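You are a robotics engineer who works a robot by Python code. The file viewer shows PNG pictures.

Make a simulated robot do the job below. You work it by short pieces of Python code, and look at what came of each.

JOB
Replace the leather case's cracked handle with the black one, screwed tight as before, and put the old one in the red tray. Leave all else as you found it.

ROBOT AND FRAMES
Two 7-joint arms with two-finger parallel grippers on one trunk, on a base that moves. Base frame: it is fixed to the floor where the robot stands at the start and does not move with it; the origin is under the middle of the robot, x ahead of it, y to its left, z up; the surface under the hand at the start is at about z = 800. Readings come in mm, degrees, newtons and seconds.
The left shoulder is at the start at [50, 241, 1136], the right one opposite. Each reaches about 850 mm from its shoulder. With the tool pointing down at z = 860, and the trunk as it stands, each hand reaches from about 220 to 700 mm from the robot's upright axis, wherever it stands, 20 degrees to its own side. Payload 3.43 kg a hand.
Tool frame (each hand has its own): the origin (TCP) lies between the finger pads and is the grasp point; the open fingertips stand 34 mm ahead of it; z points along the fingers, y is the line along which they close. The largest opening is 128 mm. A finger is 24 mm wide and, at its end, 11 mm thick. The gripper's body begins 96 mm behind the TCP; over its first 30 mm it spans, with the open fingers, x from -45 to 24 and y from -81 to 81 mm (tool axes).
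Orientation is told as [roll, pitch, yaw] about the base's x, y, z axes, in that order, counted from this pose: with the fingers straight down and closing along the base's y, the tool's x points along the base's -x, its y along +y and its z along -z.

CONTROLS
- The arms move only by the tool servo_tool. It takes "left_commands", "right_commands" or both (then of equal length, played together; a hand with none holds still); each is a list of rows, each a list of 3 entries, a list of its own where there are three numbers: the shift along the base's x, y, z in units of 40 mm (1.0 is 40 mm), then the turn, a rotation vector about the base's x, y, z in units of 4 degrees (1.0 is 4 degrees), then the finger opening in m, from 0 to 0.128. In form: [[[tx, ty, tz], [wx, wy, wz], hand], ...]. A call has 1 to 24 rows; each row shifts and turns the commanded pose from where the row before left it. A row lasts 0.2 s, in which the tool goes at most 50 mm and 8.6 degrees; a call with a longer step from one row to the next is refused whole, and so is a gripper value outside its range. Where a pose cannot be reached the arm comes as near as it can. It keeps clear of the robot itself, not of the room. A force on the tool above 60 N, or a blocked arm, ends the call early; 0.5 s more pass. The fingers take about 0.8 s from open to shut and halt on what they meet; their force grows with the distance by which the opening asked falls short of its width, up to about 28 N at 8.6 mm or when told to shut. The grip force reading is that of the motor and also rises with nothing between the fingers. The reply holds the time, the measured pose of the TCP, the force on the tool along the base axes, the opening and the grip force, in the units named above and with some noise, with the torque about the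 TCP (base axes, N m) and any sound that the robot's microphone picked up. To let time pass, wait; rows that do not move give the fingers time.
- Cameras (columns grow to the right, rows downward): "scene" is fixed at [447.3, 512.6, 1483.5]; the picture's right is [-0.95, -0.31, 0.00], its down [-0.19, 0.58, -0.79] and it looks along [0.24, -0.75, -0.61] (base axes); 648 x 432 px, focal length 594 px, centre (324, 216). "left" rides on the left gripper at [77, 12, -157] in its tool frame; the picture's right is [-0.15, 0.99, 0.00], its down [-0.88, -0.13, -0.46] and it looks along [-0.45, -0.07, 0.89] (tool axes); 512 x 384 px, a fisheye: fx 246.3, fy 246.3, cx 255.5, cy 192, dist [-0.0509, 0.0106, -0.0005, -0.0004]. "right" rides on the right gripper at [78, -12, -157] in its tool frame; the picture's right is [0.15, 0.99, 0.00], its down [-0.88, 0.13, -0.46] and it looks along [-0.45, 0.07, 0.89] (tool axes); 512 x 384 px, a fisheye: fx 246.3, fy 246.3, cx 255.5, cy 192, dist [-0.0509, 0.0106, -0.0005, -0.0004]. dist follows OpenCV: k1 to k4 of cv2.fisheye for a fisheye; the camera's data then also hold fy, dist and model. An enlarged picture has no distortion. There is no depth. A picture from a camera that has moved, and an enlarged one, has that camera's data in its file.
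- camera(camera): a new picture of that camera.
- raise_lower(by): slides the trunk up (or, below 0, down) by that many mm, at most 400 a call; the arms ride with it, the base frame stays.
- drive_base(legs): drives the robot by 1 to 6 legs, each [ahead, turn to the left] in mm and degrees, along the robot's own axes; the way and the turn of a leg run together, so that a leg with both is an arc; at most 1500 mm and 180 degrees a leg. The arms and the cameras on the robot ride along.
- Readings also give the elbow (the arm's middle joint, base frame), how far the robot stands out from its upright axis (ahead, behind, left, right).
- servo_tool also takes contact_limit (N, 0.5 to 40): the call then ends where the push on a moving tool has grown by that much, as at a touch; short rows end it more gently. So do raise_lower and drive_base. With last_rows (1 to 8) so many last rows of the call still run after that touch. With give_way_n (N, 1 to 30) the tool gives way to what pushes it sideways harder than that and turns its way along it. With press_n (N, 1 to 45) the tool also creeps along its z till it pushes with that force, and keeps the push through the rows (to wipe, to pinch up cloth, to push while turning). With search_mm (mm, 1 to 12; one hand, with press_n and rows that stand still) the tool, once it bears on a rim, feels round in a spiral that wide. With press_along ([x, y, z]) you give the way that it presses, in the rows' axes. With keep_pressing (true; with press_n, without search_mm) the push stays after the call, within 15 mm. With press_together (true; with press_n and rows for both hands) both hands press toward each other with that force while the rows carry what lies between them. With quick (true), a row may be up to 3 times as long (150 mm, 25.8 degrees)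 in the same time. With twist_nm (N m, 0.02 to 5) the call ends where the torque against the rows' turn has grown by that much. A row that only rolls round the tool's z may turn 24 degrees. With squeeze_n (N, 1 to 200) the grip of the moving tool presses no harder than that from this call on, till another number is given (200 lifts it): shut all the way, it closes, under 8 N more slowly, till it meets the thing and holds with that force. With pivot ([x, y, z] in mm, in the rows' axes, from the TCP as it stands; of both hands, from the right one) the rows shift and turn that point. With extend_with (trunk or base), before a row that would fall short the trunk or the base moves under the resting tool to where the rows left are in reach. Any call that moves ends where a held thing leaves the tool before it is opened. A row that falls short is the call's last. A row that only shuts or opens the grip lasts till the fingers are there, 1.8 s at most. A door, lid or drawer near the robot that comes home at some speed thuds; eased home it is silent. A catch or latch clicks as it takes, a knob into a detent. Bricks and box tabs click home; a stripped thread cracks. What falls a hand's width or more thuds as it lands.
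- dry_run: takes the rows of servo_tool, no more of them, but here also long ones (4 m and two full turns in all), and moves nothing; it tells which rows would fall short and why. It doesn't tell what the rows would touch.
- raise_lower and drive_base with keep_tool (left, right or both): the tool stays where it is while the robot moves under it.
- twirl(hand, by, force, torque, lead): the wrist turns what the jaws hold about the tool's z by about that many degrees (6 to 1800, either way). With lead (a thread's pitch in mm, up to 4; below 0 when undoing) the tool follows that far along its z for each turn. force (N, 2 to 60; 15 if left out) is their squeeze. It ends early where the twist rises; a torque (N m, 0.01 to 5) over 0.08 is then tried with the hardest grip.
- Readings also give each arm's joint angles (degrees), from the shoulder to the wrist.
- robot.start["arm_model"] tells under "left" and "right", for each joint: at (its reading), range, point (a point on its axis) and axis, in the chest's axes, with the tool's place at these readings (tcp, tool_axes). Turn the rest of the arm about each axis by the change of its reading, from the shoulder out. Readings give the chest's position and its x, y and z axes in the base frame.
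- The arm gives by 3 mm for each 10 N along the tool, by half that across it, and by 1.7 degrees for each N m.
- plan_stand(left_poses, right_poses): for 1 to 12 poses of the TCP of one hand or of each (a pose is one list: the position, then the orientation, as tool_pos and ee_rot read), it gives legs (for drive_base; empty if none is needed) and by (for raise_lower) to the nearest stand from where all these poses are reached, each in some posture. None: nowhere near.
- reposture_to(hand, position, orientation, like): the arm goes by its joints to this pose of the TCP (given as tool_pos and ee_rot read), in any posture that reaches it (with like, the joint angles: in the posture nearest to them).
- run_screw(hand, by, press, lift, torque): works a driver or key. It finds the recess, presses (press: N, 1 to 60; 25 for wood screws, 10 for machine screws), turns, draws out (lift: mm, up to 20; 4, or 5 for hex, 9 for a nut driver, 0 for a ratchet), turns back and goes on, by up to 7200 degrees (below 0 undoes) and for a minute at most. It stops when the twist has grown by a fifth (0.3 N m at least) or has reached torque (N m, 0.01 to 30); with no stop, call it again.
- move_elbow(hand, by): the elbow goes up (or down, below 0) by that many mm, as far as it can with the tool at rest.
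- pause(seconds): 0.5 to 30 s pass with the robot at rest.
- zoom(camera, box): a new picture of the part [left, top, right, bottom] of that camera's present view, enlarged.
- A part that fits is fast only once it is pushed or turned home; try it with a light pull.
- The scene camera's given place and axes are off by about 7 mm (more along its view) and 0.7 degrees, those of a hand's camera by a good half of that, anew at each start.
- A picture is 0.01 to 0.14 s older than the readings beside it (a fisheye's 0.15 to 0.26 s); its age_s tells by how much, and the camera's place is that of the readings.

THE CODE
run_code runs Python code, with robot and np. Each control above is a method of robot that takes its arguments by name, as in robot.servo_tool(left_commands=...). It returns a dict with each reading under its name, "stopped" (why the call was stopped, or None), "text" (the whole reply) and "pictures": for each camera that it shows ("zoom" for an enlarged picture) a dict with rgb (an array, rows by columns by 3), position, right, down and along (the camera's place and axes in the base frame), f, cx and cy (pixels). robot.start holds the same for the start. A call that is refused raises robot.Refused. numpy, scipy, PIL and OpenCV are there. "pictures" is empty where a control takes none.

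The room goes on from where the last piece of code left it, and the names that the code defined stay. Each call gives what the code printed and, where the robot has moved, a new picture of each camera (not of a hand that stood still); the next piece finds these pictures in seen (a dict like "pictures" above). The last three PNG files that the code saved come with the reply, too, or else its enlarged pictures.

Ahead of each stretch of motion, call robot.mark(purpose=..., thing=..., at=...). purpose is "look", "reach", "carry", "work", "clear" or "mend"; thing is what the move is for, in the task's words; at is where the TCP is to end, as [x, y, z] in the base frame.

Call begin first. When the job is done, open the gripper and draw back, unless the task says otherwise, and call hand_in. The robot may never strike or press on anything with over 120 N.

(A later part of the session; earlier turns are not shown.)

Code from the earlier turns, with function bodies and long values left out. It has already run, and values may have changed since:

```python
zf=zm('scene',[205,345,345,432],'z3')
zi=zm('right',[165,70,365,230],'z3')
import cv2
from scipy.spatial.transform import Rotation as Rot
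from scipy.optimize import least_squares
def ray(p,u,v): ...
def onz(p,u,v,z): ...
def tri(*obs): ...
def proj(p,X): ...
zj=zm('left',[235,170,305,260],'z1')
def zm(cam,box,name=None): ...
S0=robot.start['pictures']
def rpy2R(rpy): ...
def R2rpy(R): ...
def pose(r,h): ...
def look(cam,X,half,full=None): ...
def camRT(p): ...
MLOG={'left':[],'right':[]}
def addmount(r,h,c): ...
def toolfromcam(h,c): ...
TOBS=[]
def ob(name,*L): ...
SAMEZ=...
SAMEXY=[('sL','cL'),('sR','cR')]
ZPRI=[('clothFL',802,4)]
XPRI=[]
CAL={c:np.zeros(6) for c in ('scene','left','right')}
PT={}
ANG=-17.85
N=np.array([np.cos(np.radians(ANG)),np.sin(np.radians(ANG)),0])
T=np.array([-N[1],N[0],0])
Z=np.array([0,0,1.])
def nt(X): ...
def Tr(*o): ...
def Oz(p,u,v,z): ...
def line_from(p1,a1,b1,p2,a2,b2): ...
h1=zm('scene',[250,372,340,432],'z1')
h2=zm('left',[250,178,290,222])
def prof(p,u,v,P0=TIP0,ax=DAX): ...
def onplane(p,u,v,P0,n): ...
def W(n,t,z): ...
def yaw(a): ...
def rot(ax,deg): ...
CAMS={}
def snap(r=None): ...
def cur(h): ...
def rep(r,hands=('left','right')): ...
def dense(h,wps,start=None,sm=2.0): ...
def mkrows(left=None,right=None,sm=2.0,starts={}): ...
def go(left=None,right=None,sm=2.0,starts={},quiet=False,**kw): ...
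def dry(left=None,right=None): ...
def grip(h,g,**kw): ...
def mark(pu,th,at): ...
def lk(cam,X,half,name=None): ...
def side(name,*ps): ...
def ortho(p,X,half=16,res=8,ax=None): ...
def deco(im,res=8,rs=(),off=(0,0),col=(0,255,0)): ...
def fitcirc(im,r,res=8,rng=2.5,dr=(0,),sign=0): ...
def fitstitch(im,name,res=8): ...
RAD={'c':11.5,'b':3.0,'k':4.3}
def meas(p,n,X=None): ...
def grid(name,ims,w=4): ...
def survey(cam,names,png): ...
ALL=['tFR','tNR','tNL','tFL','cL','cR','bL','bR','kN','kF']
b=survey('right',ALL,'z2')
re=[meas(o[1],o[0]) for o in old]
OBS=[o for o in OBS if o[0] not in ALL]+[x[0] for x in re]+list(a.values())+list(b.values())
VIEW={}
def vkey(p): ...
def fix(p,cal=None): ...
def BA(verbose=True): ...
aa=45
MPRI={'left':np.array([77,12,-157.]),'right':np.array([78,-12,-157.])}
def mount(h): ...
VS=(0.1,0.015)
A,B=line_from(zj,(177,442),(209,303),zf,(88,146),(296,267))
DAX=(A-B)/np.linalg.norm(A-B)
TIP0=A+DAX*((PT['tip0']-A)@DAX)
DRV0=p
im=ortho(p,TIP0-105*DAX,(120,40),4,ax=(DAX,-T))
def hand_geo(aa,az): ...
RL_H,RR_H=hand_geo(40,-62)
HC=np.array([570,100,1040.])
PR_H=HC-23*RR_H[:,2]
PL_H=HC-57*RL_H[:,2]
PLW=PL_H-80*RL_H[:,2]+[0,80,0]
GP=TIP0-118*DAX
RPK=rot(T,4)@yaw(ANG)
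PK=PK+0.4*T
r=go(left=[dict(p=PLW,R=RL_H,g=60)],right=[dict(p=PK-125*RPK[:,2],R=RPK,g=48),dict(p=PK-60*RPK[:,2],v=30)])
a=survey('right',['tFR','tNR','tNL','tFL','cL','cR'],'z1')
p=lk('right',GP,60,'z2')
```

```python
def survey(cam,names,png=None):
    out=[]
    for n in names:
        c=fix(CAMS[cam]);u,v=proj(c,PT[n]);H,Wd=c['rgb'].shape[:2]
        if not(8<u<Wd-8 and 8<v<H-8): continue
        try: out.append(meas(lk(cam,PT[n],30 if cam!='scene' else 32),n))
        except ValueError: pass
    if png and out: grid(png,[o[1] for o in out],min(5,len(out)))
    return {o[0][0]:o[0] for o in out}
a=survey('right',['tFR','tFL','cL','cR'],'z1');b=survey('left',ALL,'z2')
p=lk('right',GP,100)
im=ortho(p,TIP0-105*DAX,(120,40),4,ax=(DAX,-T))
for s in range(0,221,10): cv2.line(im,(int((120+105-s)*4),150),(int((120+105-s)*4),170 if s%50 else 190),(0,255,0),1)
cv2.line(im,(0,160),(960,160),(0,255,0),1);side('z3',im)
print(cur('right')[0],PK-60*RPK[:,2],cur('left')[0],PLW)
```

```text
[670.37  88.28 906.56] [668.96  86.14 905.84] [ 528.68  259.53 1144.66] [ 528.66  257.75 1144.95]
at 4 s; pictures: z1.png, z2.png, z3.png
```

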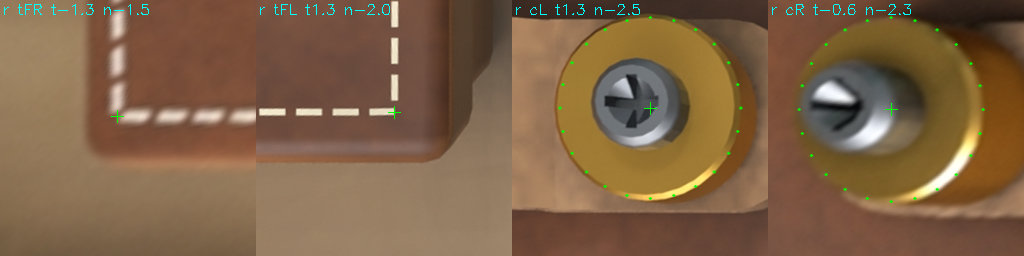

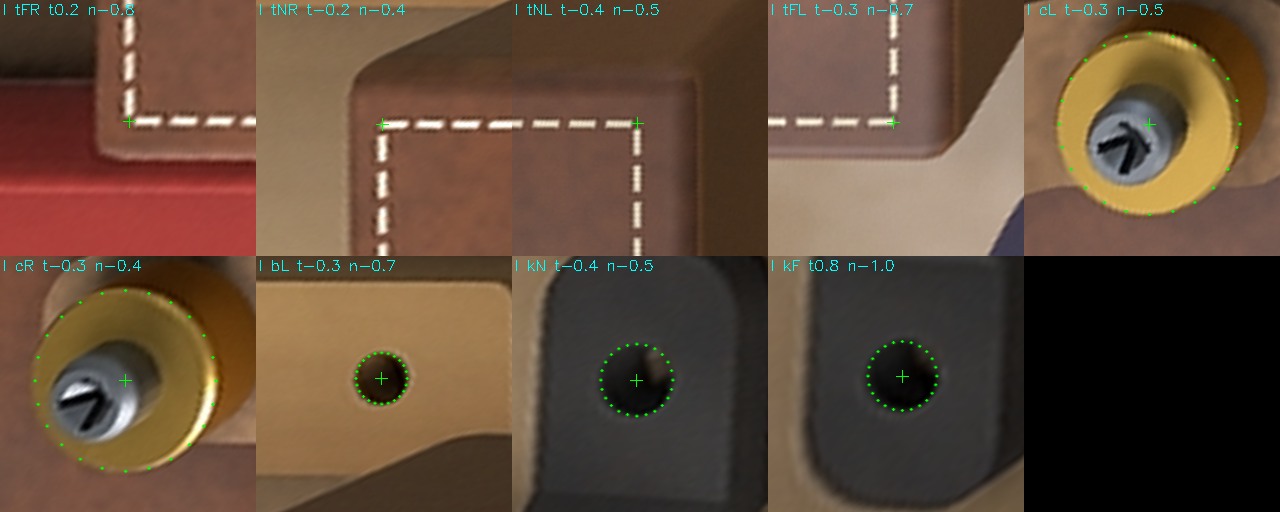

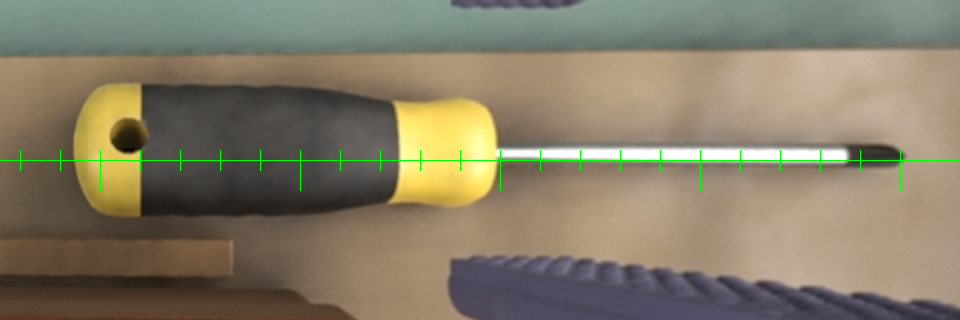

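```python
def meas(p,n,X=None):
    X=PT[n] if X is None else X;X0=X
    for it in range(2):
        im=ortho(p,X)
        if n[0]=='t': o=fitstitch(im,n);rs=()
        else:
            b=fitcirc(im,RAD[n[0]],rng=2.5 if it==0 else 0.8,dr=(0,) if it==0 else (-.4,-.2,0,.2),sign=1 if n[0]=='c' else (-1 if n[0]=='b' else 0));o=b[:2];rs=(b[2],)
        X=X+o[0]*T+o[1]*N
    u,v=proj(fix(p),X);e=nt(X-X0)
    im=deco(im,8,rs,o);cv2.putText(im,'%s %s t%.1f n%.1f r%.1f'%(p['cam'][0],n,e[1],e[0],sum(rs)),(2,14),0,0.5,(0,255,255),1)
    return (n,p,u,v),im
RAD={'c':11.4,'b':3.2,'k':4.5}
a={n:meas(o[1],n)[0] for n,o in a.items()}
OBS+=list(a.values())+list(b.values())
OBS=[o for o in OBS if o[0] not in('sL','sR')];SAMEZ=[s for s in SAMEZ if 'sL' not in s];SAMEXY=[]
BA()
for k,v in VIEW.items(): print(k,v)
```

```text
bL [ 446.6  -188.59  821.14] [482.91 -42.61] [0.38 0.3  0.52]
bR [ 435.64 -222.77  821.1 ] [482.95 -78.51] [0.4  0.32 0.53]
brdNL [522.94 161.54 808.99] [448.25 314.06] [0.41 0.42 0.77]
brdNR [ 363.54 -331.84  808.98] [ 447.76 -204.43] [0.51 0.49 0.77]
cL [561.56  36.67 905.38] [523.29 207.04] [0.24 0.21 0.37]
cR [ 516.81 -102.15  905.25] [523.25  61.18] [0.28 0.25 0.37]
clothFL [ 536.13 -445.27  800.94] [ 646.81 -259.5 ] [0.84 2.17 1.9 ]
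clothFR [ 487.49 -595.2   800.94] [ 646.47 -417.12] [0.84 2.69 1.91]
kF [ 593.5  -377.96  812.28] [ 680.78 -177.85] [0.52 0.49 0.71]
kN [ 457.17 -325.48  812.39] [ 534.93 -169.68] [0.47 0.39 0.69]
tFL [619.37  60.2  895.17] [571.1  247.16] [0.23 0.21 0.39]
tFR [ 550.23 -154.85  894.53] [571.21  21.26] [0.31 0.27 0.4 ]
tNL [527.99  89.5  895.15] [475.14 247.03] [0.24 0.22 0.38]
tNR [ 458.68 -125.46  894.77] [475.06  21.17] [0.3  0.26 0.39]
tip0 [773.46  52.21 815.93] [720.23 286.78] [0.63 0.41 0.79]
 res tip0 left [-0.66  0.3  -0.61]
 res tip0 right [ 0.95 -0.18  0.66]
view rms [0.16 0.11 0.06 0.04 0.04 0.  ]
{'scene': array([ -5.1 ,  -1.9 , -10.3 ,   0.53,  -0.67,   0.51]), 'left': array([-2.07, -1.47, -0.24,  0.01,  0.16, -0.11]), 'right': array([-4.66,  0.96,  4.03, -0.19,  0.35, -0.2 ])} 85.66200133672595
('left', np.float64(350.1), np.float64(115.1), np.float64(1306.0)) [ 0.14  0.07  0.06 -0.01  0.05 -0.  ]
('left', np.float64(454.7), np.float64(157.3), np.float64(1307.2)) [ 0.01 -0.19 -0.12  0.08 -0.02  0.01]
('right', np.float64(380.9), np.float64(-228.2), np.float64(1299.4)) [-0.19  0.05  0.01 -0.01 -0.06 -0.  ]
('right', np.float64(522.4), np.float64(-181.0), np.float64(1300.5)) [ 0.21 -0.13 -0.01  0.02  0.04  0.  ]
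('left', np.float64(408.4), np.float64(320.1), np.float64(1257.2)) [ 0.02  0.1   0.05 -0.03  0.   -0.  ]
('right', np.float64(602.9), np.float64(98.0), np.float64(1068.5)) [-0.22  0.09  0.   -0.   -0.01 -0.  ]
at 4 s; pictures: none, as the robot has not moved
```

```python
print({k:(v['position'],v['along']*100) for k,v in r['pictures'].items()})
print({k:(v['position'],v['along']*100) for k,v in CAMS.items()})
print({k:(v['position'],v['along']*100) for k,v in seen.items()})
for h in MLOG:
    for m in MLOG[h]: print(h,m[0],Rot.from_matrix(m[1]@mount(h)[1].T).as_rotvec(degrees=True))
VS=(0.5,0.07);BA()
for k,v in VIEW.items(): print(k[0],v)
```

```text
{}
{'left': (array([ 408.4,  320.1, 1257.2]), array([ 69.25, -33.73, -63.78])), 'right': (array([ 602.9,   98. , 1068.5]), array([ 39.04,  -5.6 , -91.89])), 'scene': (array([ 447.3,  512.6, 1483.5]), array([ 24.33, -75.48, -60.92]))}
{'scene': (array([ 447.3,  512.6, 1483.5]), array([ 24.33, -75.48, -60.92])), 'right': (array([ 602.9,   98. , 1068.5]), array([ 39.04,  -5.6 , -91.89])), 'left': (array([ 408.4,  320.1, 1257.2]), array([ 69.25, -33.73, -63.78]))}
left [  78.33   10.43 -156.66] [0.07 0.07 0.03]
left [  78.31   10.47 -157.92] [-0.04 -0.05 -0.09]
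left [  77.37   11.66 -157.46] [-0.03 -0.02  0.07]
right [  77.99  -10.26 -154.56] [ 0.06 -0.07  0.11]
right [  78.39  -11.11 -157.28] [-0.02  0.09 -0.03]
right [  80.     -9.75 -158.1 ] [-0.04 -0.01 -0.09]
bL [ 446.64 -188.53  822.74] [482.93 -42.55] [0.56 0.49 0.83]
bR [ 435.67 -222.66  822.72] [482.95 -78.4 ] [0.58 0.53 0.84]
brdNL [522.96 160.62 810.47] [448.55 313.19] [0.6  0.59 1.05]
brdNR [ 363.76 -331.62  810.49] [ 447.9  -204.16] [0.71 0.77 1.06]
cL [561.49  36.32 906.29] [523.33 206.69] [0.4  0.36 0.61]
cR [ 516.7  -102.28  906.24] [523.18  61.03] [0.44 0.39 0.62]
clothFL [ 535.78 -444.59  803.2 ] [ 646.27 -258.95] [1.01 2.31 2.04]
clothFR [ 487.22 -594.67  803.21] [ 646.05 -416.7 ] [1.06 2.89 2.05]
kF [ 592.93 -377.25  814.62] [ 680.02 -177.34] [0.78 0.81 1.06]
kN [ 457.07 -324.91  814.67] [ 534.66 -169.16] [0.66 0.69 1.04]
tFL [619.18  59.68 896.04] [571.08 246.6 ] [0.44 0.39 0.65]
tFR [ 549.99 -154.91  895.72] [571.    21.13] [0.49 0.43 0.65]
tNL [527.98  89.13 896.03] [475.24 246.68] [0.4  0.37 0.63]
tNR [ 458.68 -125.49  895.85] [475.07  21.14] [0.45 0.41 0.64]
tip0 [772.88  51.56 817.23] [719.87 285.99] [0.84 0.59 1.04]
 res tip0 left [-0.42  0.31 -0.41]
 res tip0 right [ 0.59 -0.16  0.38]
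view rms [0.61 0.39 0.24 0.04 0.05 0.01]
{'scene': array([-5.31, -0.72, -9.28,  0.66, -0.63,  0.52]), 'left': array([-1.55, -1.4 , -0.01,  0.04, -0.02, -0.16]), 'right': array([-4.07,  0.66,  3.78, -0.27,  0.25, -0.17])} 34.52249265947198
left [ 0.46  0.75  0.44 -0.    0.08  0.01]
left [ 0.41 -0.36 -0.22  0.04 -0.01  0.  ]
right [-0.23 -0.07 -0.31 -0.04 -0.03 -0.03]
right [ 0.37 -0.38 -0.07  0.04  0.06 -0.02]
left [ 0.2  -0.03  0.12 -0.05  0.01 -0.  ]
right [-1.28  0.32  0.04 -0.01 -0.05 -0.01]
at 4 s; pictures: none, as the robot has not moved
```

```python
print(r['text'])
print(PK-60*RPK[:,2],PLW)
MFIX={h:(MPRI[h],mount(h)[1]) for h in MLOG}
for h in MLOG: print(MFIX[h][1].T.round(4).tolist())
```

```text
t: 4.3
left_tool_pos: [528.8, 259.3, 1144.4]
left_ee_rot: [-40.1, -0.1, 28.1]
left_contact_force: [-0.1, 0.4, -0.1]
left_moment: [0.0, -0.03, 0.01]
left_finger_gap: 60.3
left_gripper_force: 0.1
left_joint angles: [105.6, 67.6, -72.4, 107.5, -58.4, 80.8, -110.4]
left_elbow: [238.9, 542.3, 1175.1]
right_tool_pos: [671.3, 85.9, 905.2]
right_ee_rot: [0.0, 4.0, -18.1]
right_contact_force: [-0.3, 0.1, -0.1]
right_moment: [0.03, -0.01, -0.05]
right_finger_gap: 48.3
right_gripper_force: 0.1
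right_joint angles: [95.6, -4.9, -102.3, 44.0, -73.0, 86.4, -108.3]
right_elbow: [494.1, -151.3, 1159.5]
left joints allow a turn about the tool's z of: [60.0, -290.0]
right joints allow a turn about the tool's z of: [290.0, -60.0]
trunk travel left (down, up): [-307.0, 94.0]
robot x, y, heading: [119.5, 10.1, 6.0]
stands out: [622.0, 280.0, 587.0, 296.0]
chest position: [117.9, 6.6, 1135.6]
chest axes: [[0.9943, 0.1069, 0.0], [-0.1069, 0.9943, 0.0], [0.0, 0.0, 1.0]]
[668.96  86.14 905.84] [ 528.66  257.75 1144.95]
[[-0.1456, 0.9893, -0.0007], [-0.8808, -0.1299, -0.4554], [-0.4506, -0.0657, 0.8903]]
[[0.1454, 0.9894, -0.0005], [-0.8803, 0.1291, -0.4564], [-0.4515, 0.0668, 0.8898]]
at 4 s; pictures: none, as the robot has not moved
```

```python
def orth(M): U,_,Vt=np.linalg.svd(M);return U@Vt
MR={h:orth(np.array([[s*0.1455,0.98936,0],[-0.88055,s*0.1295,-0.4559],[-0.45105,s*0.0663,0.89005]]).T) for h,s in (('left',-1),('right',1))}
MP={'left':np.array([77.5,11.6,-157.2]),'right':np.array([77.7,-11.6,-157.2])}
def mount(h): return MP[h],MR[h]
def camRaw(p): return np.array(p['position'],float),orth(np.stack([p['right'],p['down'],p['along']],1).astype(float))
FUSE={}
def camRT(p): return FUSE.get(vkey(p)) or camRaw(p)
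def fuse(h,c,P,R):
    o,Rc=camRaw(c);Rf=Rot.from_matrix([Rc,R@MR[h]]).mean().as_matrix()
    FUSE[vkey(c)]=(0.45*o+0.55*(P+Rf@MR[h].T@MP[h]),Rf)
def addmount(r,h,c): fuse(h,c,*pose(r,h))
for h in MLOG:
    ks=[];ps=[]
    for o in OBS:
        if o[1]['cam']==h and vkey(o[1]) not in ks: ks.append(vkey(o[1]));ps.append(o[1])
    for p,m in zip(ps,MLOG[h]):
        o,Rc=camRaw(p);R=Rc@m[1].T;fuse(h,p,o-R@m[0],R);print(h,o-R@m[0])
def BA(verbose=True):
    names=sorted({o[0] for o in OBS});cams=list(CAL)
    for n in names:
        if n not in PT: PT[n]=tri(*[(fix(o[1]),o[2],o[3]) for o in OBS if o[0]==n])[0]
    allo=[(o[1],o[2],o[3]) for o in OBS]+[(t[0],t[4],t[5]) for t in TOBS]
    views=sorted({vkey(o[1]) for o in OBS if o[1]['cam']!='scene'})
    O=np.array([camRT(p)[0] for p,_,_ in allo]);RR=np.array([camRT(p)[1] for p,_,_ in allo])
    Dc=np.array([camRaw(p)[1].T@ray(p,u,v)[1] for p,u,v in allo]);ci=np.array([cams.index(p['cam']) for p,_,_ in allo])
    vi=np.array([views.index(vkey(o[1])) if o[1]['cam']!='scene' else -1 for o in OBS]+[-1]*len(TOBS))
    pi=np.array([names.index(o[0]) for o in OBS]);TW=np.array([toolfromcam(t[1],t[2])[0]+toolfromcam(t[1],t[2])[1]@t[3] for t in TOBS])
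    np_=len(names);x0=np.concatenate([CAL[c] for c in cams]+[PT[n] for n in names]+[VIEW.get(v,np.zeros(6)) for v in views])
    def res(x,rp=False):
        cal=x[:18].reshape(3,6);P=x[18:18+3*np_].reshape(-1,3);V=np.vstack([x[18+3*np_:].reshape(-1,6),np.zeros(6)]);pts=dict(zip(names,P))
        c=cal[ci]+V[vi];o=O+np.einsum('nij,nj->ni',RR,c[:,:3]);dd=np.einsum('nij,nj->ni',RR,Rot.from_rotvec(np.radians(c[:,3:])).apply(Dc))
        w=np.vstack([P[pi],TW])-o;er=w-dd*(w*dd).sum(1)[:,None];sg=0.05+np.linalg.norm(w,axis=1)*0.0003;sg[len(OBS):]=[0.15 if t[0]['cam']==t[1] else 0.6 for t in TOBS]
        if rp:
            for i,e in enumerate(er):
                if np.linalg.norm(e)>(0.6 if i<len(OBS) else 0.3): print(' res',OBS[i][0] if i<len(OBS) else 'tool',allo[i][0]['cam'],e)
            print('view rms',V[:-1].std(0))
        out=[(er/sg[:,None]).ravel(),[(pts[a][2]-pts[b][2])/0.1 for a,b in SAMEZ],[(pts[a][2]-z)/s for a,z,s in ZPRI]]
        out+=[(pts[a][:2]-pts[b][:2])/0.3 for a,b in SAMEXY]+[(pts[a]-X)/s for a,X,s in XPRI]
        out+=[(cal/np.array([[6]*3+[.6]*3,[2.5]*3+[.3]*3,[2.5]*3+[.3]*3])).ravel(),(V[:-1]/np.repeat(VS,3)).ravel()]
        return np.concatenate(out)
    s=least_squares(res,x0,loss='soft_l1',f_scale=2)
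    for i,c in enumerate(cams): CAL[c]=s.x[6*i:6*i+6]
    for i,v in enumerate(views): VIEW[v]=s.x[18+3*np_+6*i:24+3*np_+6*i]
    cov=np.sqrt(np.diag(np.linalg.pinv(s.jac.T@s.jac)))
    for i,n in enumerate(names):
        PT[n]=s.x[18+3*i:21+3*i]
        if verbose: print(n,PT[n],nt(PT[n])[:2],cov[18+3*i:21+3*i])
    res(s.x,True);print(CAL,s.cost)
def cur(h):
    c=CAMS[h];o,Rc=camRT(c);v=VIEW.get(vkey(c),np.zeros(6))
    o=o+Rc@v[:3];Rc=Rc@Rot.from_rotvec(np.radians(v[3:])).as_matrix();R=Rc@MR[h].T
    return o-R@MP[h],R
OBS=[o for o in OBS if not(o[0]=='tip0' and o[1] is zi)]
VS=(0.45,0.04);BA()
pr=lk('right',GP,100)
A,B=line_from(zj,(177,442),(209,303),zf,(88,146),(296,267));DAX=(A-B)/np.linalg.norm(A-B)
TIP0=A+DAX*((PT['tip0']-A)@DAX);print('tip',nt(TIP0),nt(DAX)*100)
ims=[]
for p in (pr,DRV0):
    im=ortho(p,TIP0-105*DAX,(120,25),4,ax=(DAX,-T))
    for s in range(0,221,10): cv2.line(im,(int((120+105-s)*4),90),(int((120+105-s)*4),110 if s%50 else 130),(0,255,0),1)
    cv2.line(im,(0,100),(960,100),(0,255,0),1);ims.append(im)
side('z3',np.vstack(ims));print(nt(cur('right')[0]))
```

```text
left [ 428.7  104.4 1149.5]
left [ 533.7  154.8 1149.3]
left [ 528.8  259.3 1144.4]
right [ 458.6 -217.8 1144.7]
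right [ 599.2 -161.9 1143.2]
right [671.3  85.9 905.2]
bL [ 446.   -188.99  822.3 ] [482.46 -43.18] [0.44 0.4  0.66]
bR [ 434.91 -223.17  822.3 ] [482.39 -79.11] [0.46 0.43 0.66]
brdNL [522.93 160.43 810.  ] [448.58 313.  ] [0.46 0.46 0.84]
brdNR [ 362.62 -332.37  810.01] [ 447.04 -205.22] [0.57 0.62 0.84]
cL [561.59  36.02 905.87] [523.51 206.43] [0.32 0.28 0.49]
cR [ 516.42 -102.66  905.88] [523.03  60.58] [0.35 0.32 0.49]
clothFL [ 534.97 -446.64  802.25] [ 646.13 -261.16] [0.84 2.1  1.82]
clothFR [ 485.93 -597.28  802.25] [ 645.62 -419.58] [0.85 2.61 1.82]
kF [ 592.15 -378.42  814.33] [ 679.64 -178.69] [0.6  0.67 0.82]
kN [ 456.15 -325.65  814.35] [ 534.02 -170.15] [0.52 0.56 0.81]
tFL [619.4   59.22 895.5 ] [571.43 246.23] [0.35 0.29 0.51]
tFR [ 549.64 -155.41  895.39] [570.82  20.55] [0.38 0.35 0.51]
tNL [528.1   88.98 895.49] [475.4  246.57] [0.31 0.29 0.5 ]
tNR [ 458.26 -125.78  895.45] [474.76  20.74] [0.36 0.33 0.51]
tip0 [774.9   50.2  815.49] [722.21 285.31] [0.94 0.53 1.14]
 res tool left [0.37 0.1  0.14]
 res tool right [-0.26  0.1  -0.15]
view rms [0.46 0.32 0.4  0.01 0.03 0.02]
{'scene': array([ -5.65,  -1.08, -11.8 ,   0.68,  -0.59,   0.66]), 'left': array([-1.13, -1.31,  0.02,  0.07, -0.1 , -0.07]), 'right': array([-3.46,  0.75,  3.98, -0.1 ,  0.17, -0.1 ])} 34.53360220577049
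tip [722.2  285.66 815.28] [99.76 -0.08 -6.88]
[611.86 287.53 905.96]
at 4 s; pictures: z3.png
```

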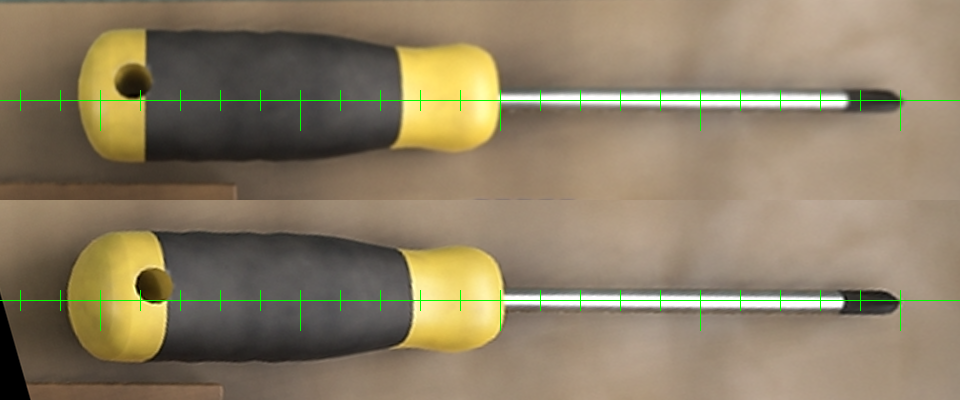

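```python
GP=TIP0-118*DAX+0.6*T;PK=GP-24*RPK[:,2]
mark('reach','screwdriver',PK)
r=go(right=[dict(p=PK,R=RPK,v=20)])
if not r['stopped']: r=grip('right',0)
PKact=cur('right')
p=lk('right',GP,100,'z1');p2=lk('left',GP,45,'z2')
```

```text
rows 5 t 5.9 stopped: None
right [664.12  86.56 846.78] [  0.03   4.03 -17.48] F [-0.1, 0.7, 0.3] M [0.01, 0.0, -0.03] gap 48.3 gf 0.1 q [90.2, -4.5, -104.4, 45.9, -75.8, 81.0, -107.5] el [496.1, -152.2, 1134.1]
right joints allow a turn about the tool's z of : [280.0, -60.0]
t 6.6 stopped: None
right [664.02  86.77 846.88] [  0.03   4.03 -17.47] F [0.0, 0.8, 0.3] M [0.02, -0.01, 0.0] gap 26.8 gf 27.9 q [90.2, -4.5, -104.4, 45.9, -75.8, 81.0, -107.5] el [496.1, -152.2, 1134.1]
left_mean force : [0.18, 0.08, -0.01]
right_mean force : [0.43, 0.19, 0.11]
right joints allow a turn about the tool's z of : [280.0, -60.0]
at 7 s; pictures: scene, right, z1.png, z2.png
```

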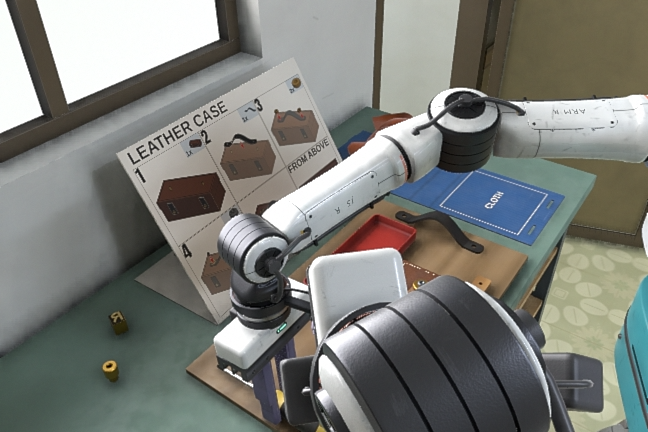

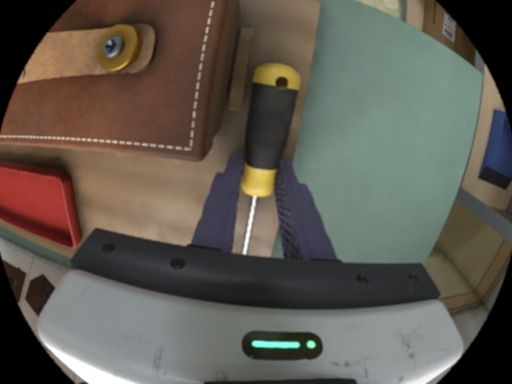

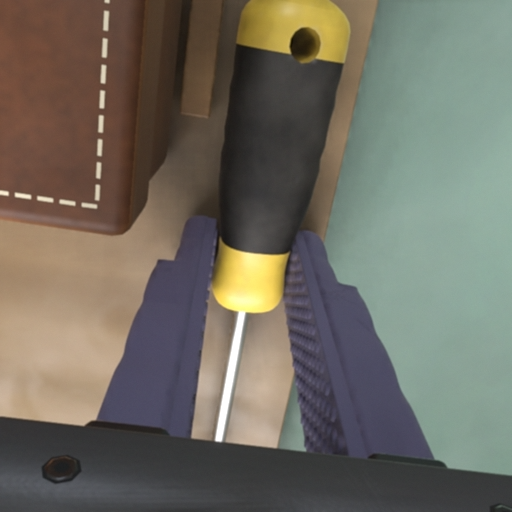

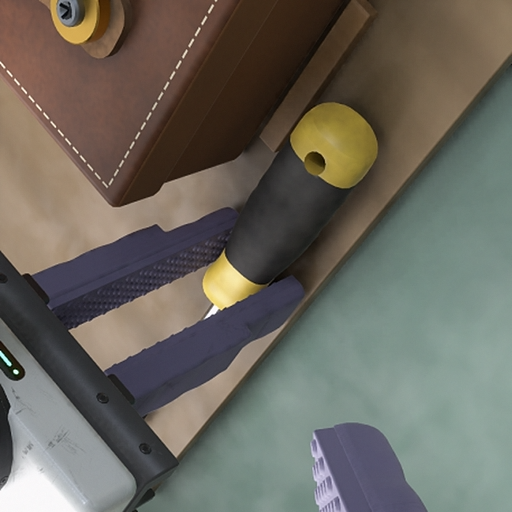

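```python
PR_H=HC-23.5*RR_H[:,2]
mark('carry','screwdriver',PR_H)
r=go(right=[dict(p=PK+[0,4,110],R=RPK,v=35),dict(p=PR_H,R=RR_H,w=7.5)],left=[dict(n=8),dict(p=PL_H-90*RL_H[:,2],R=RL_H,v=22)])
pr=lk('right',HC-20*RL_H[:,2],100);pl=lk('left',HC,60);side('z1',pr,pl)
```

```text
rows 14 t 9.9 stopped: None
left [ 526.29  183.66 1153.85] [-39.81   0.25  28.07] F [0.4, 0.3, -0.3] M [0.01, 0.0, 0.03] gap 60.3 gf 0.0 q [107.7, 58.4, -72.4, 111.6, -61.9, 76.5, -97.3] el [283.2, 523.3, 1193.3]
right [ 577.11   83.07 1055.47] [ -0.01  50.05 -62.05] F [-0.3, 0.6, -0.6] M [-0.02, 0.06, -0.02] gap 26.7 gf 28.0 q [94.0, 26.7, -83.0, 78.8, -44.8, 73.7, -62.2] el [490.9, -318.8, 1158.8]
left joints allow a turn about the tool's z of : [80.0, -280.0]
right joints allow a turn about the tool's z of : [270.0, -120.0]
at 10 s; pictures: scene, right, left, z1.png
```

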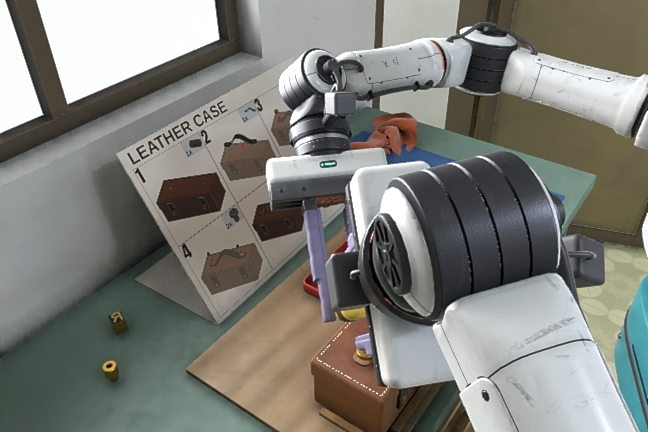

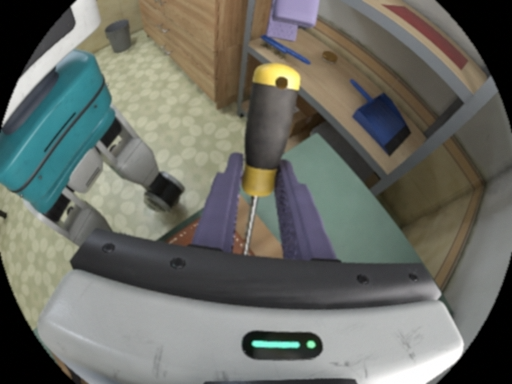

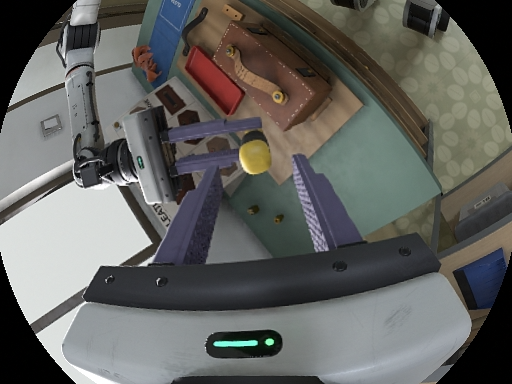

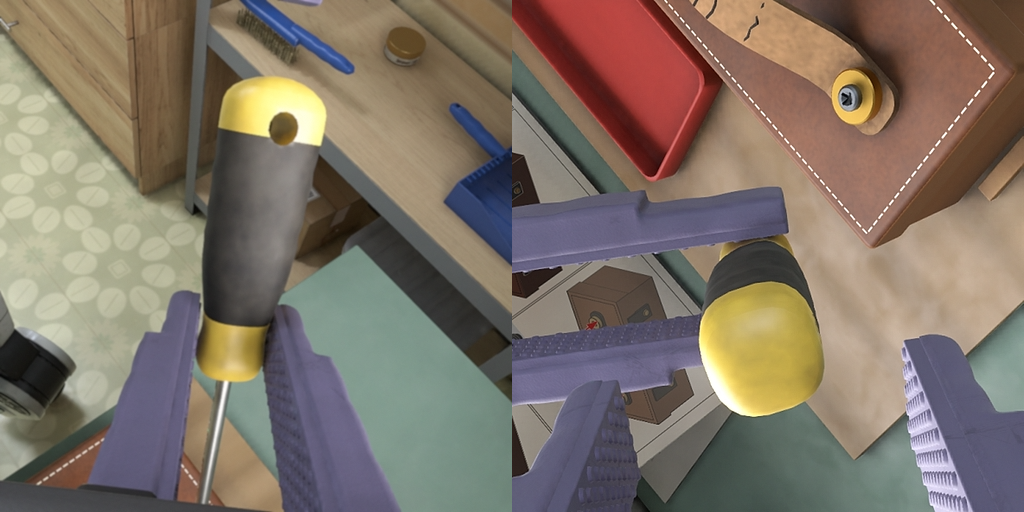

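```python
b=survey('left',ALL,'z2')
PL,RL=cur('left');PR,RRr=cur('right')
G_t=PKact[1].T@(GP-PKact[0]);D_t=PKact[1].T@DAX;print(G_t,D_t*100)
G=PR+RRr@G_t;D=RRr@D_t
print('in left frame',RL.T@(G-PL),RL.T@D*100)
im=ortho(pr,G-20*D,(80,25),6,ax=(D,RRr[:,1]));cv2.line(im,(0,150),(960,150),(0,255,0),1)
for y in (-16.5,16.5): cv2.line(im,(0,int(150+6*y)),(960,int(150+6*y)),(0,255,0),1)
im2=pl['rgb'].copy()
for s,rad in ((194,16.6),(157,16.6),(110,13)):
    c=G-(s-118)*D
    for a_ in np.radians(np.arange(0,360,10)):
        u,v=proj(fix(pl),c+rad*(np.cos(a_)*RL[:,0]+np.sin(a_)*RL[:,1]));cv2.circle(im2,(int(u),int(v)),1,(255,0,0),-1)
side('z1',im,im2)
for uv in [(699-512,335),(823-512,365),(707-512,285),(808-512,285),(720-512,253),(790-512,245)]: print(prof(pl,*uv,G+118*D,D))
print('shelf post',line_from(CAMS['right'],(380,188),(490,93),S0['left'],(385,205),(470,215)) )
```

```text
[-0.67  0.22 23.49] [-100.     -0.74   -0.15]
in left frame [  1.75  -0.06 148.45] [  0.55  -0.38 100.  ]
[193.85 -17.51]
[213.46  13.33]
[147.54 -17.76]
[143.74  13.05]
[104.2  -15.36]
[87.06  9.18]
shelf post (array([851.35, 546.17, 567.48]), array([ -606.1 , -2438.28,  1783.62]))
at 10 s; pictures: z2.png, z1.png
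```

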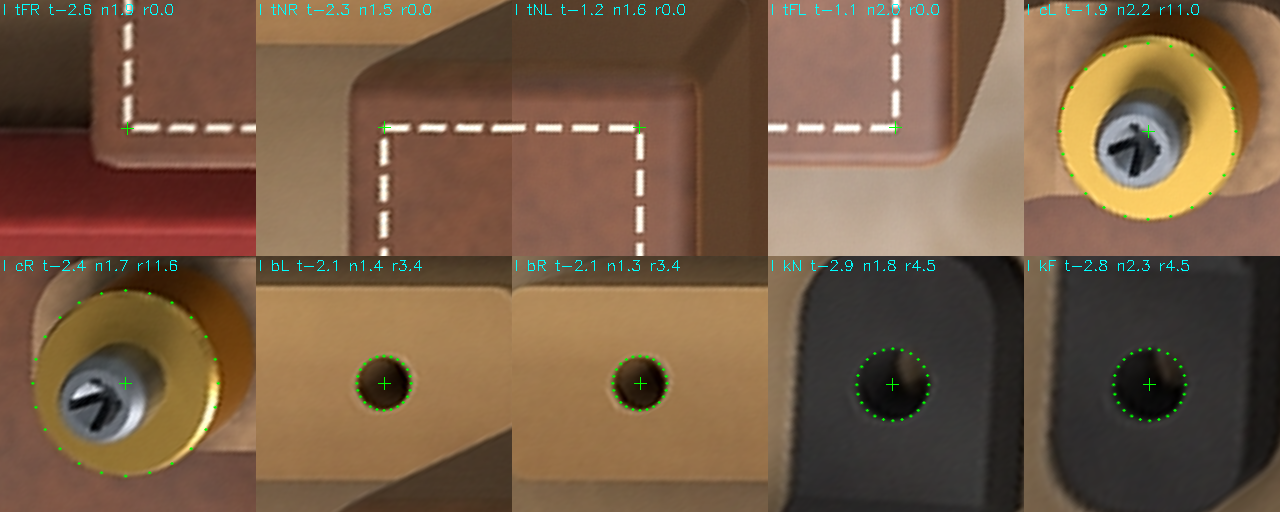

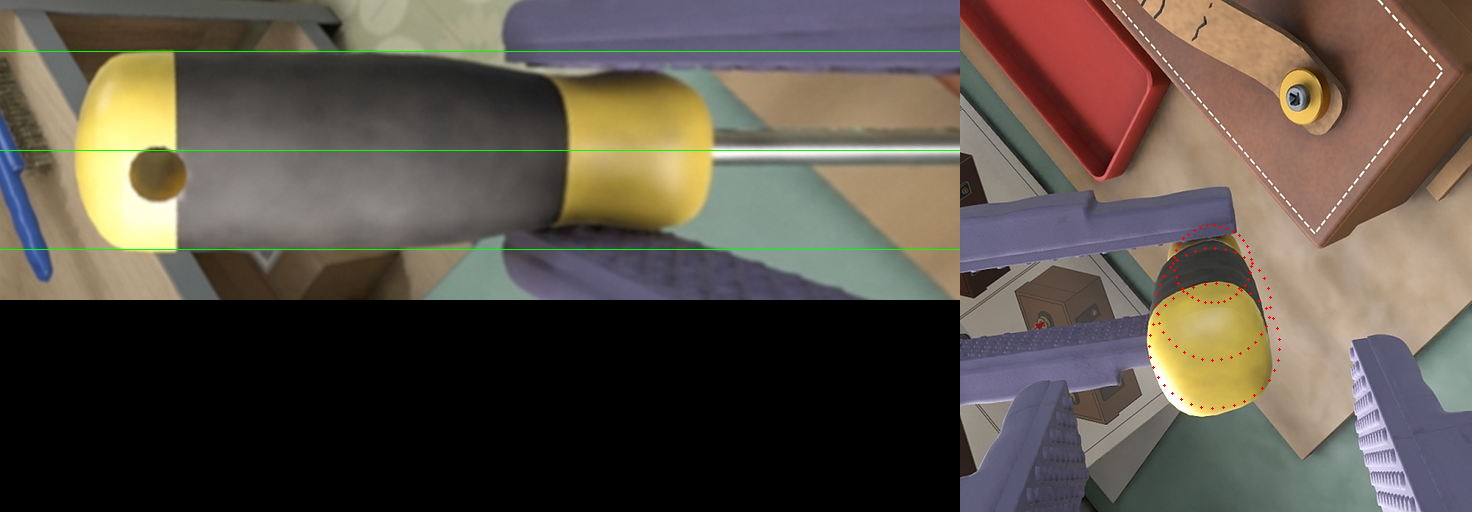

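```python
def localize(h,obs,sig=(0.8,0.05)):
    obs=list(obs.values()) if isinstance(obs,dict) else obs
    k=vkey(obs[0][1])
    def res(v):
        VIEW[k]=v;out=[]
        for n,p,u,v_ in obs:
            o,d=ray(fix(p),u,v_);w=PT[n]-o;out+=list((w-d*(w@d))/(0.08+0.0003*np.linalg.norm(w)))
        return np.concatenate([out,v/np.repeat(sig,3)])
    s=least_squares(res,np.zeros(6),loss='soft_l1',f_scale=2);VIEW[k]=s.x
    print('loc',h,'shift',camRT(obs[0][1])[1]@s.x[:3],'rot',s.x[3:],'cost',round(s.cost,1))
print(r['left_tool_pos'],r['left_ee_rot'],camRaw(CAMS['left'])[0]-camRaw(CAMS['left'])[1]@MR['left'].T@MP['left'],R2rpy(camRaw(CAMS['left'])[1]@MR['left'].T),PL_H-90*RL_H[:,2],R2rpy(RL_H))
b.pop('cL');localize('left',b)
OBS+=list(b.values());VS=(0.6,0.05);BA()
PL,RL=cur('left')
print('in left frame',RL.T@(G-PL),RL.T@D*100)
for uv in [(699-512,335),(823-512,365),(707-512,285),(808-512,285),(720-512,253),(790-512,245)]: print(prof(pl,*uv,G+118*D,D))
```

```text
[526.2, 184.3, 1153.7] [-39.8, 0.3, 28.1] [ 526.48  182.85 1154.13] [-39.82   0.19  28.05] [ 525.64  183.43 1152.61] [-40.   0.  28.]
loc left shift [-0.33  0.82 -1.53] rot [ 0.02  0.03 -0.  ] cost 4.1
bL [ 446.16 -188.96  822.62] [482.6 -43.1] [0.48 0.48 0.75]
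bR [ 435.08 -223.11  822.61] [482.53 -79.  ] [0.5  0.52 0.76]
brdNL [523.05 160.3  810.38] [448.73 312.92] [0.51 0.48 0.94]
brdNR [ 362.86 -332.23  810.39] [ 447.23 -205.01] [0.61 0.72 0.94]
cL [561.64  35.97 906.25] [523.58 206.4 ] [0.38 0.31 0.58]
cR [ 516.47 -102.69  906.26] [523.09  60.56] [0.39 0.38 0.58]
clothFL [ 535.17 -446.59  802.53] [ 646.3  -261.05] [0.88 2.15 1.86]
clothFR [ 486.15 -597.16  802.53] [ 645.79 -419.4 ] [0.89 2.68 1.86]
kF [ 592.28 -378.24  814.77] [ 679.71 -178.48] [0.65 0.79 0.91]
kN [ 456.34 -325.51  814.79] [ 534.15 -169.96] [0.56 0.68 0.9 ]
tFL [619.45  59.18 895.88] [571.49 246.21] [0.42 0.32 0.6 ]
tFR [ 549.69 -155.42  895.79] [570.87  20.56] [0.43 0.42 0.6 ]
tNL [528.17  88.89 895.88] [475.49 246.51] [0.36 0.31 0.6 ]
tNR [ 458.37 -125.79  895.84] [474.87  20.77] [0.4 0.4 0.6]
tip0 [774.99  50.13 815.84] [722.32 285.27] [0.99 0.56 1.19]
 res tool left [0.36 0.1  0.13]
 res tool right [-0.26  0.1  -0.15]
view rms [0.61 0.38 0.5  0.01 0.03 0.02]
{'scene': array([ -5.34,  -1.48, -11.86,   0.67,  -0.61,   0.67]), 'left': array([-1.17, -1.37,  0.  ,  0.06, -0.09, -0.08]), 'right': array([-3.46,  0.65,  3.95, -0.13,  0.17, -0.09])} 35.62649388633287
in left frame [  1.76  -1.56 147.97] [  0.54  -0.45 100.  ]
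[191.91 -16.14]
[213.35  14.76]
[145.24 -16.35]
[143.78  14.53]
[101.78 -13.91]
[86.9  10.71]
at 10 s; pictures: none, as the robot has not moved
```

```python
def align(R,z):
    z=z/np.linalg.norm(z);c=np.cross(R[:,2],z);return Rot.from_rotvec(c/max(np.linalg.norm(c),1e-12)*np.arctan2(np.linalg.norm(c),R[:,2]@z)).as_matrix()@R
D2=D-0.007*RRr[:,1];RL2=align(RL,D2);G2=G-0.35*RRr[:,1]-0.8*RL[:,1];PL2=G2-56*RL2[:,2]
mark('reach','screwdriver',PL2)
r=go(left=[dict(p=PL2-60*RL2[:,2],R=RL2,v=25),dict(p=PL2,v=25)])
if not r['stopped']:
    r=grip('left',0);print(r['right_contact_force'],r['right_moment'])
HO=(cur('left'),cur('right'))
pr=lk('right',HC-20*RL_H[:,2],100);pl=lk('left',HC,80);side('z1',pr,pl)
```

```text
rows 6 t 11.6 stopped: None
left [ 554.07  128.32 1083.62] [-40.15   0.89  27.57] F [0.6, 0.2, -0.2] M [-0.02, -0.01, -0.02] gap 60.3 gf 0.1 q [101.3, 51.6, -79.1, 114.1, -71.9, 64.8, -93.3] el [321.9, 504.1, 1180.0]
left joints allow a turn about the tool's z of : [80.0, -300.0]
t 12.3 stopped: None
left [ 553.33  129.22 1083.07] [-39.98   0.94  27.63] F [-1.0, 1.8, 0.0] M [0.12, 0.02, 0.03] gap 29.0 gf 27.6 q [101.3, 51.6, -79.1, 114.1, -71.9, 65.0, -93.3] el [321.9, 504.1, 1180.0]
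left_mean force : [-0.17, 0.79, -0.22]
right_mean force : [0.15, -0.69, -0.04]
left joints allow a turn about the tool's z of : [80.0, -300.0]
[1.2, -1.2, 0.6] [0.05, 0.03, 0.01]
at 12 s; pictures: scene, left, z1.png
```

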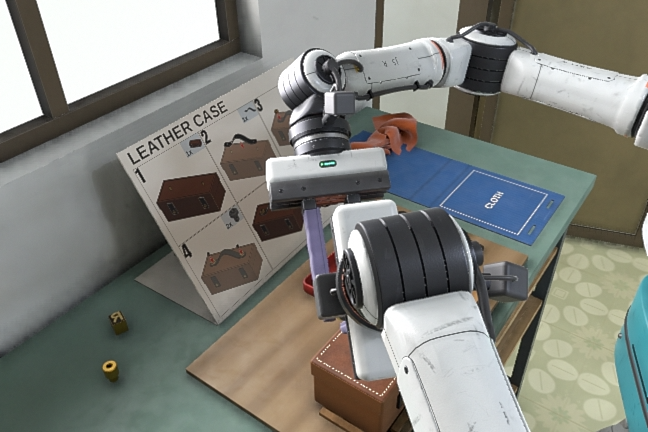

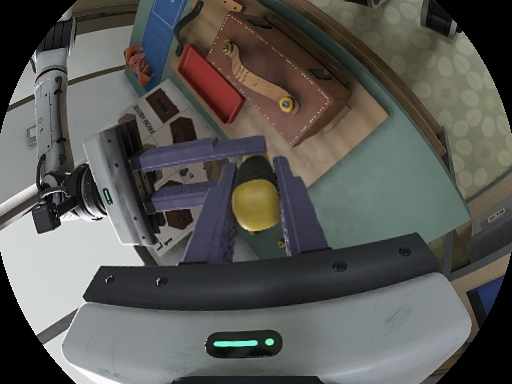

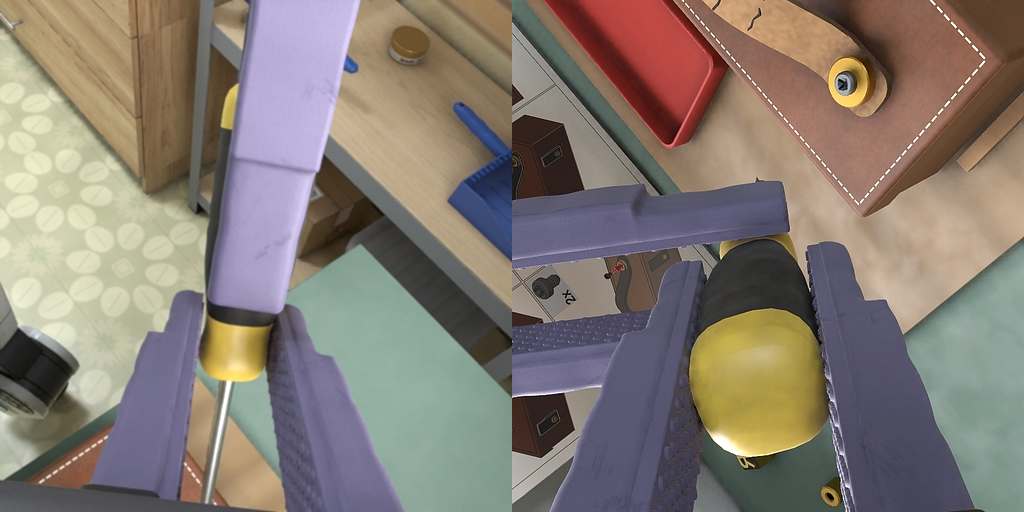

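```python
RSB=np.array([570,-320,990.]);RSBR=yaw(-10)
mark('clear','screwdriver',RSB)
r=grip('right',46)
PR,RRr=cur('right')
tgt=PT['cL']+[0,0,4.8+16+174]
mark('carry','screwdriver to the left screw',tgt)
r=go(right=[dict(p=PR-50*RRr[:,2],v=30),dict(p=RSB,R=RSBR,g=24)],left=[dict(n=5.5),dict(p=tgt,R=yaw(28),w=6)])
b=survey('left',ALL,'z1');a=survey('right',ALL,'z2')
X=PT['cL']+[0,0,20];pl=lk('left',X,35);pr=lk('right',X,35);ps=lk('scene',X,36);side('z3',pl,pr,ps)
```

```text
t 13.1 stopped: None
right [ 577.43   83.86 1056.1 ] [  0.06  50.07 -61.83] F [0.6, 0.3, 0.5] M [-0.02, -0.01, -0.03] gap 45.7 gf 0.1 q [94.0, 26.5, -83.0, 78.7, -44.8, 73.7, -62.3] el [491.4, -318.4, 1160.1]
left_mean force : [-0.45, 1.26, -0.13]
right_mean force : [0.54, -1.28, 0.42]
right joints allow a turn about the tool's z of : [270.0, -120.0]
rows 15 t 16.6 stopped: None
left [ 560.58   37.15 1101.9 ] [-0.11 -0.19 27.81] F [0.9, 0.4, -0.6] M [0.0, -0.05, -0.03] gap 29.0 gf 28.1 q [116.1, 6.2, -88.3, 74.5, -66.0, 100.8, -87.4] el [419.4, 296.6, 1271.5]
right [ 570.91 -318.66  990.17] [ -0.01  -0.29 -10.42] F [-0.4, 0.0, 0.2] M [0.0, 0.05, 0.0] gap 23.5 gf 0.0 q [100.2, 71.3, -85.6, 106.6, -82.9, 102.3, -127.3] el [342.3, -503.7, 1158.8]
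left joints allow a turn about the tool's z of : [80.0, -290.0]
right joints allow a turn about the tool's z of : [300.0, -40.0]
at 17 s; pictures: scene, right, left, z1.png, z2.png, z3.png
```

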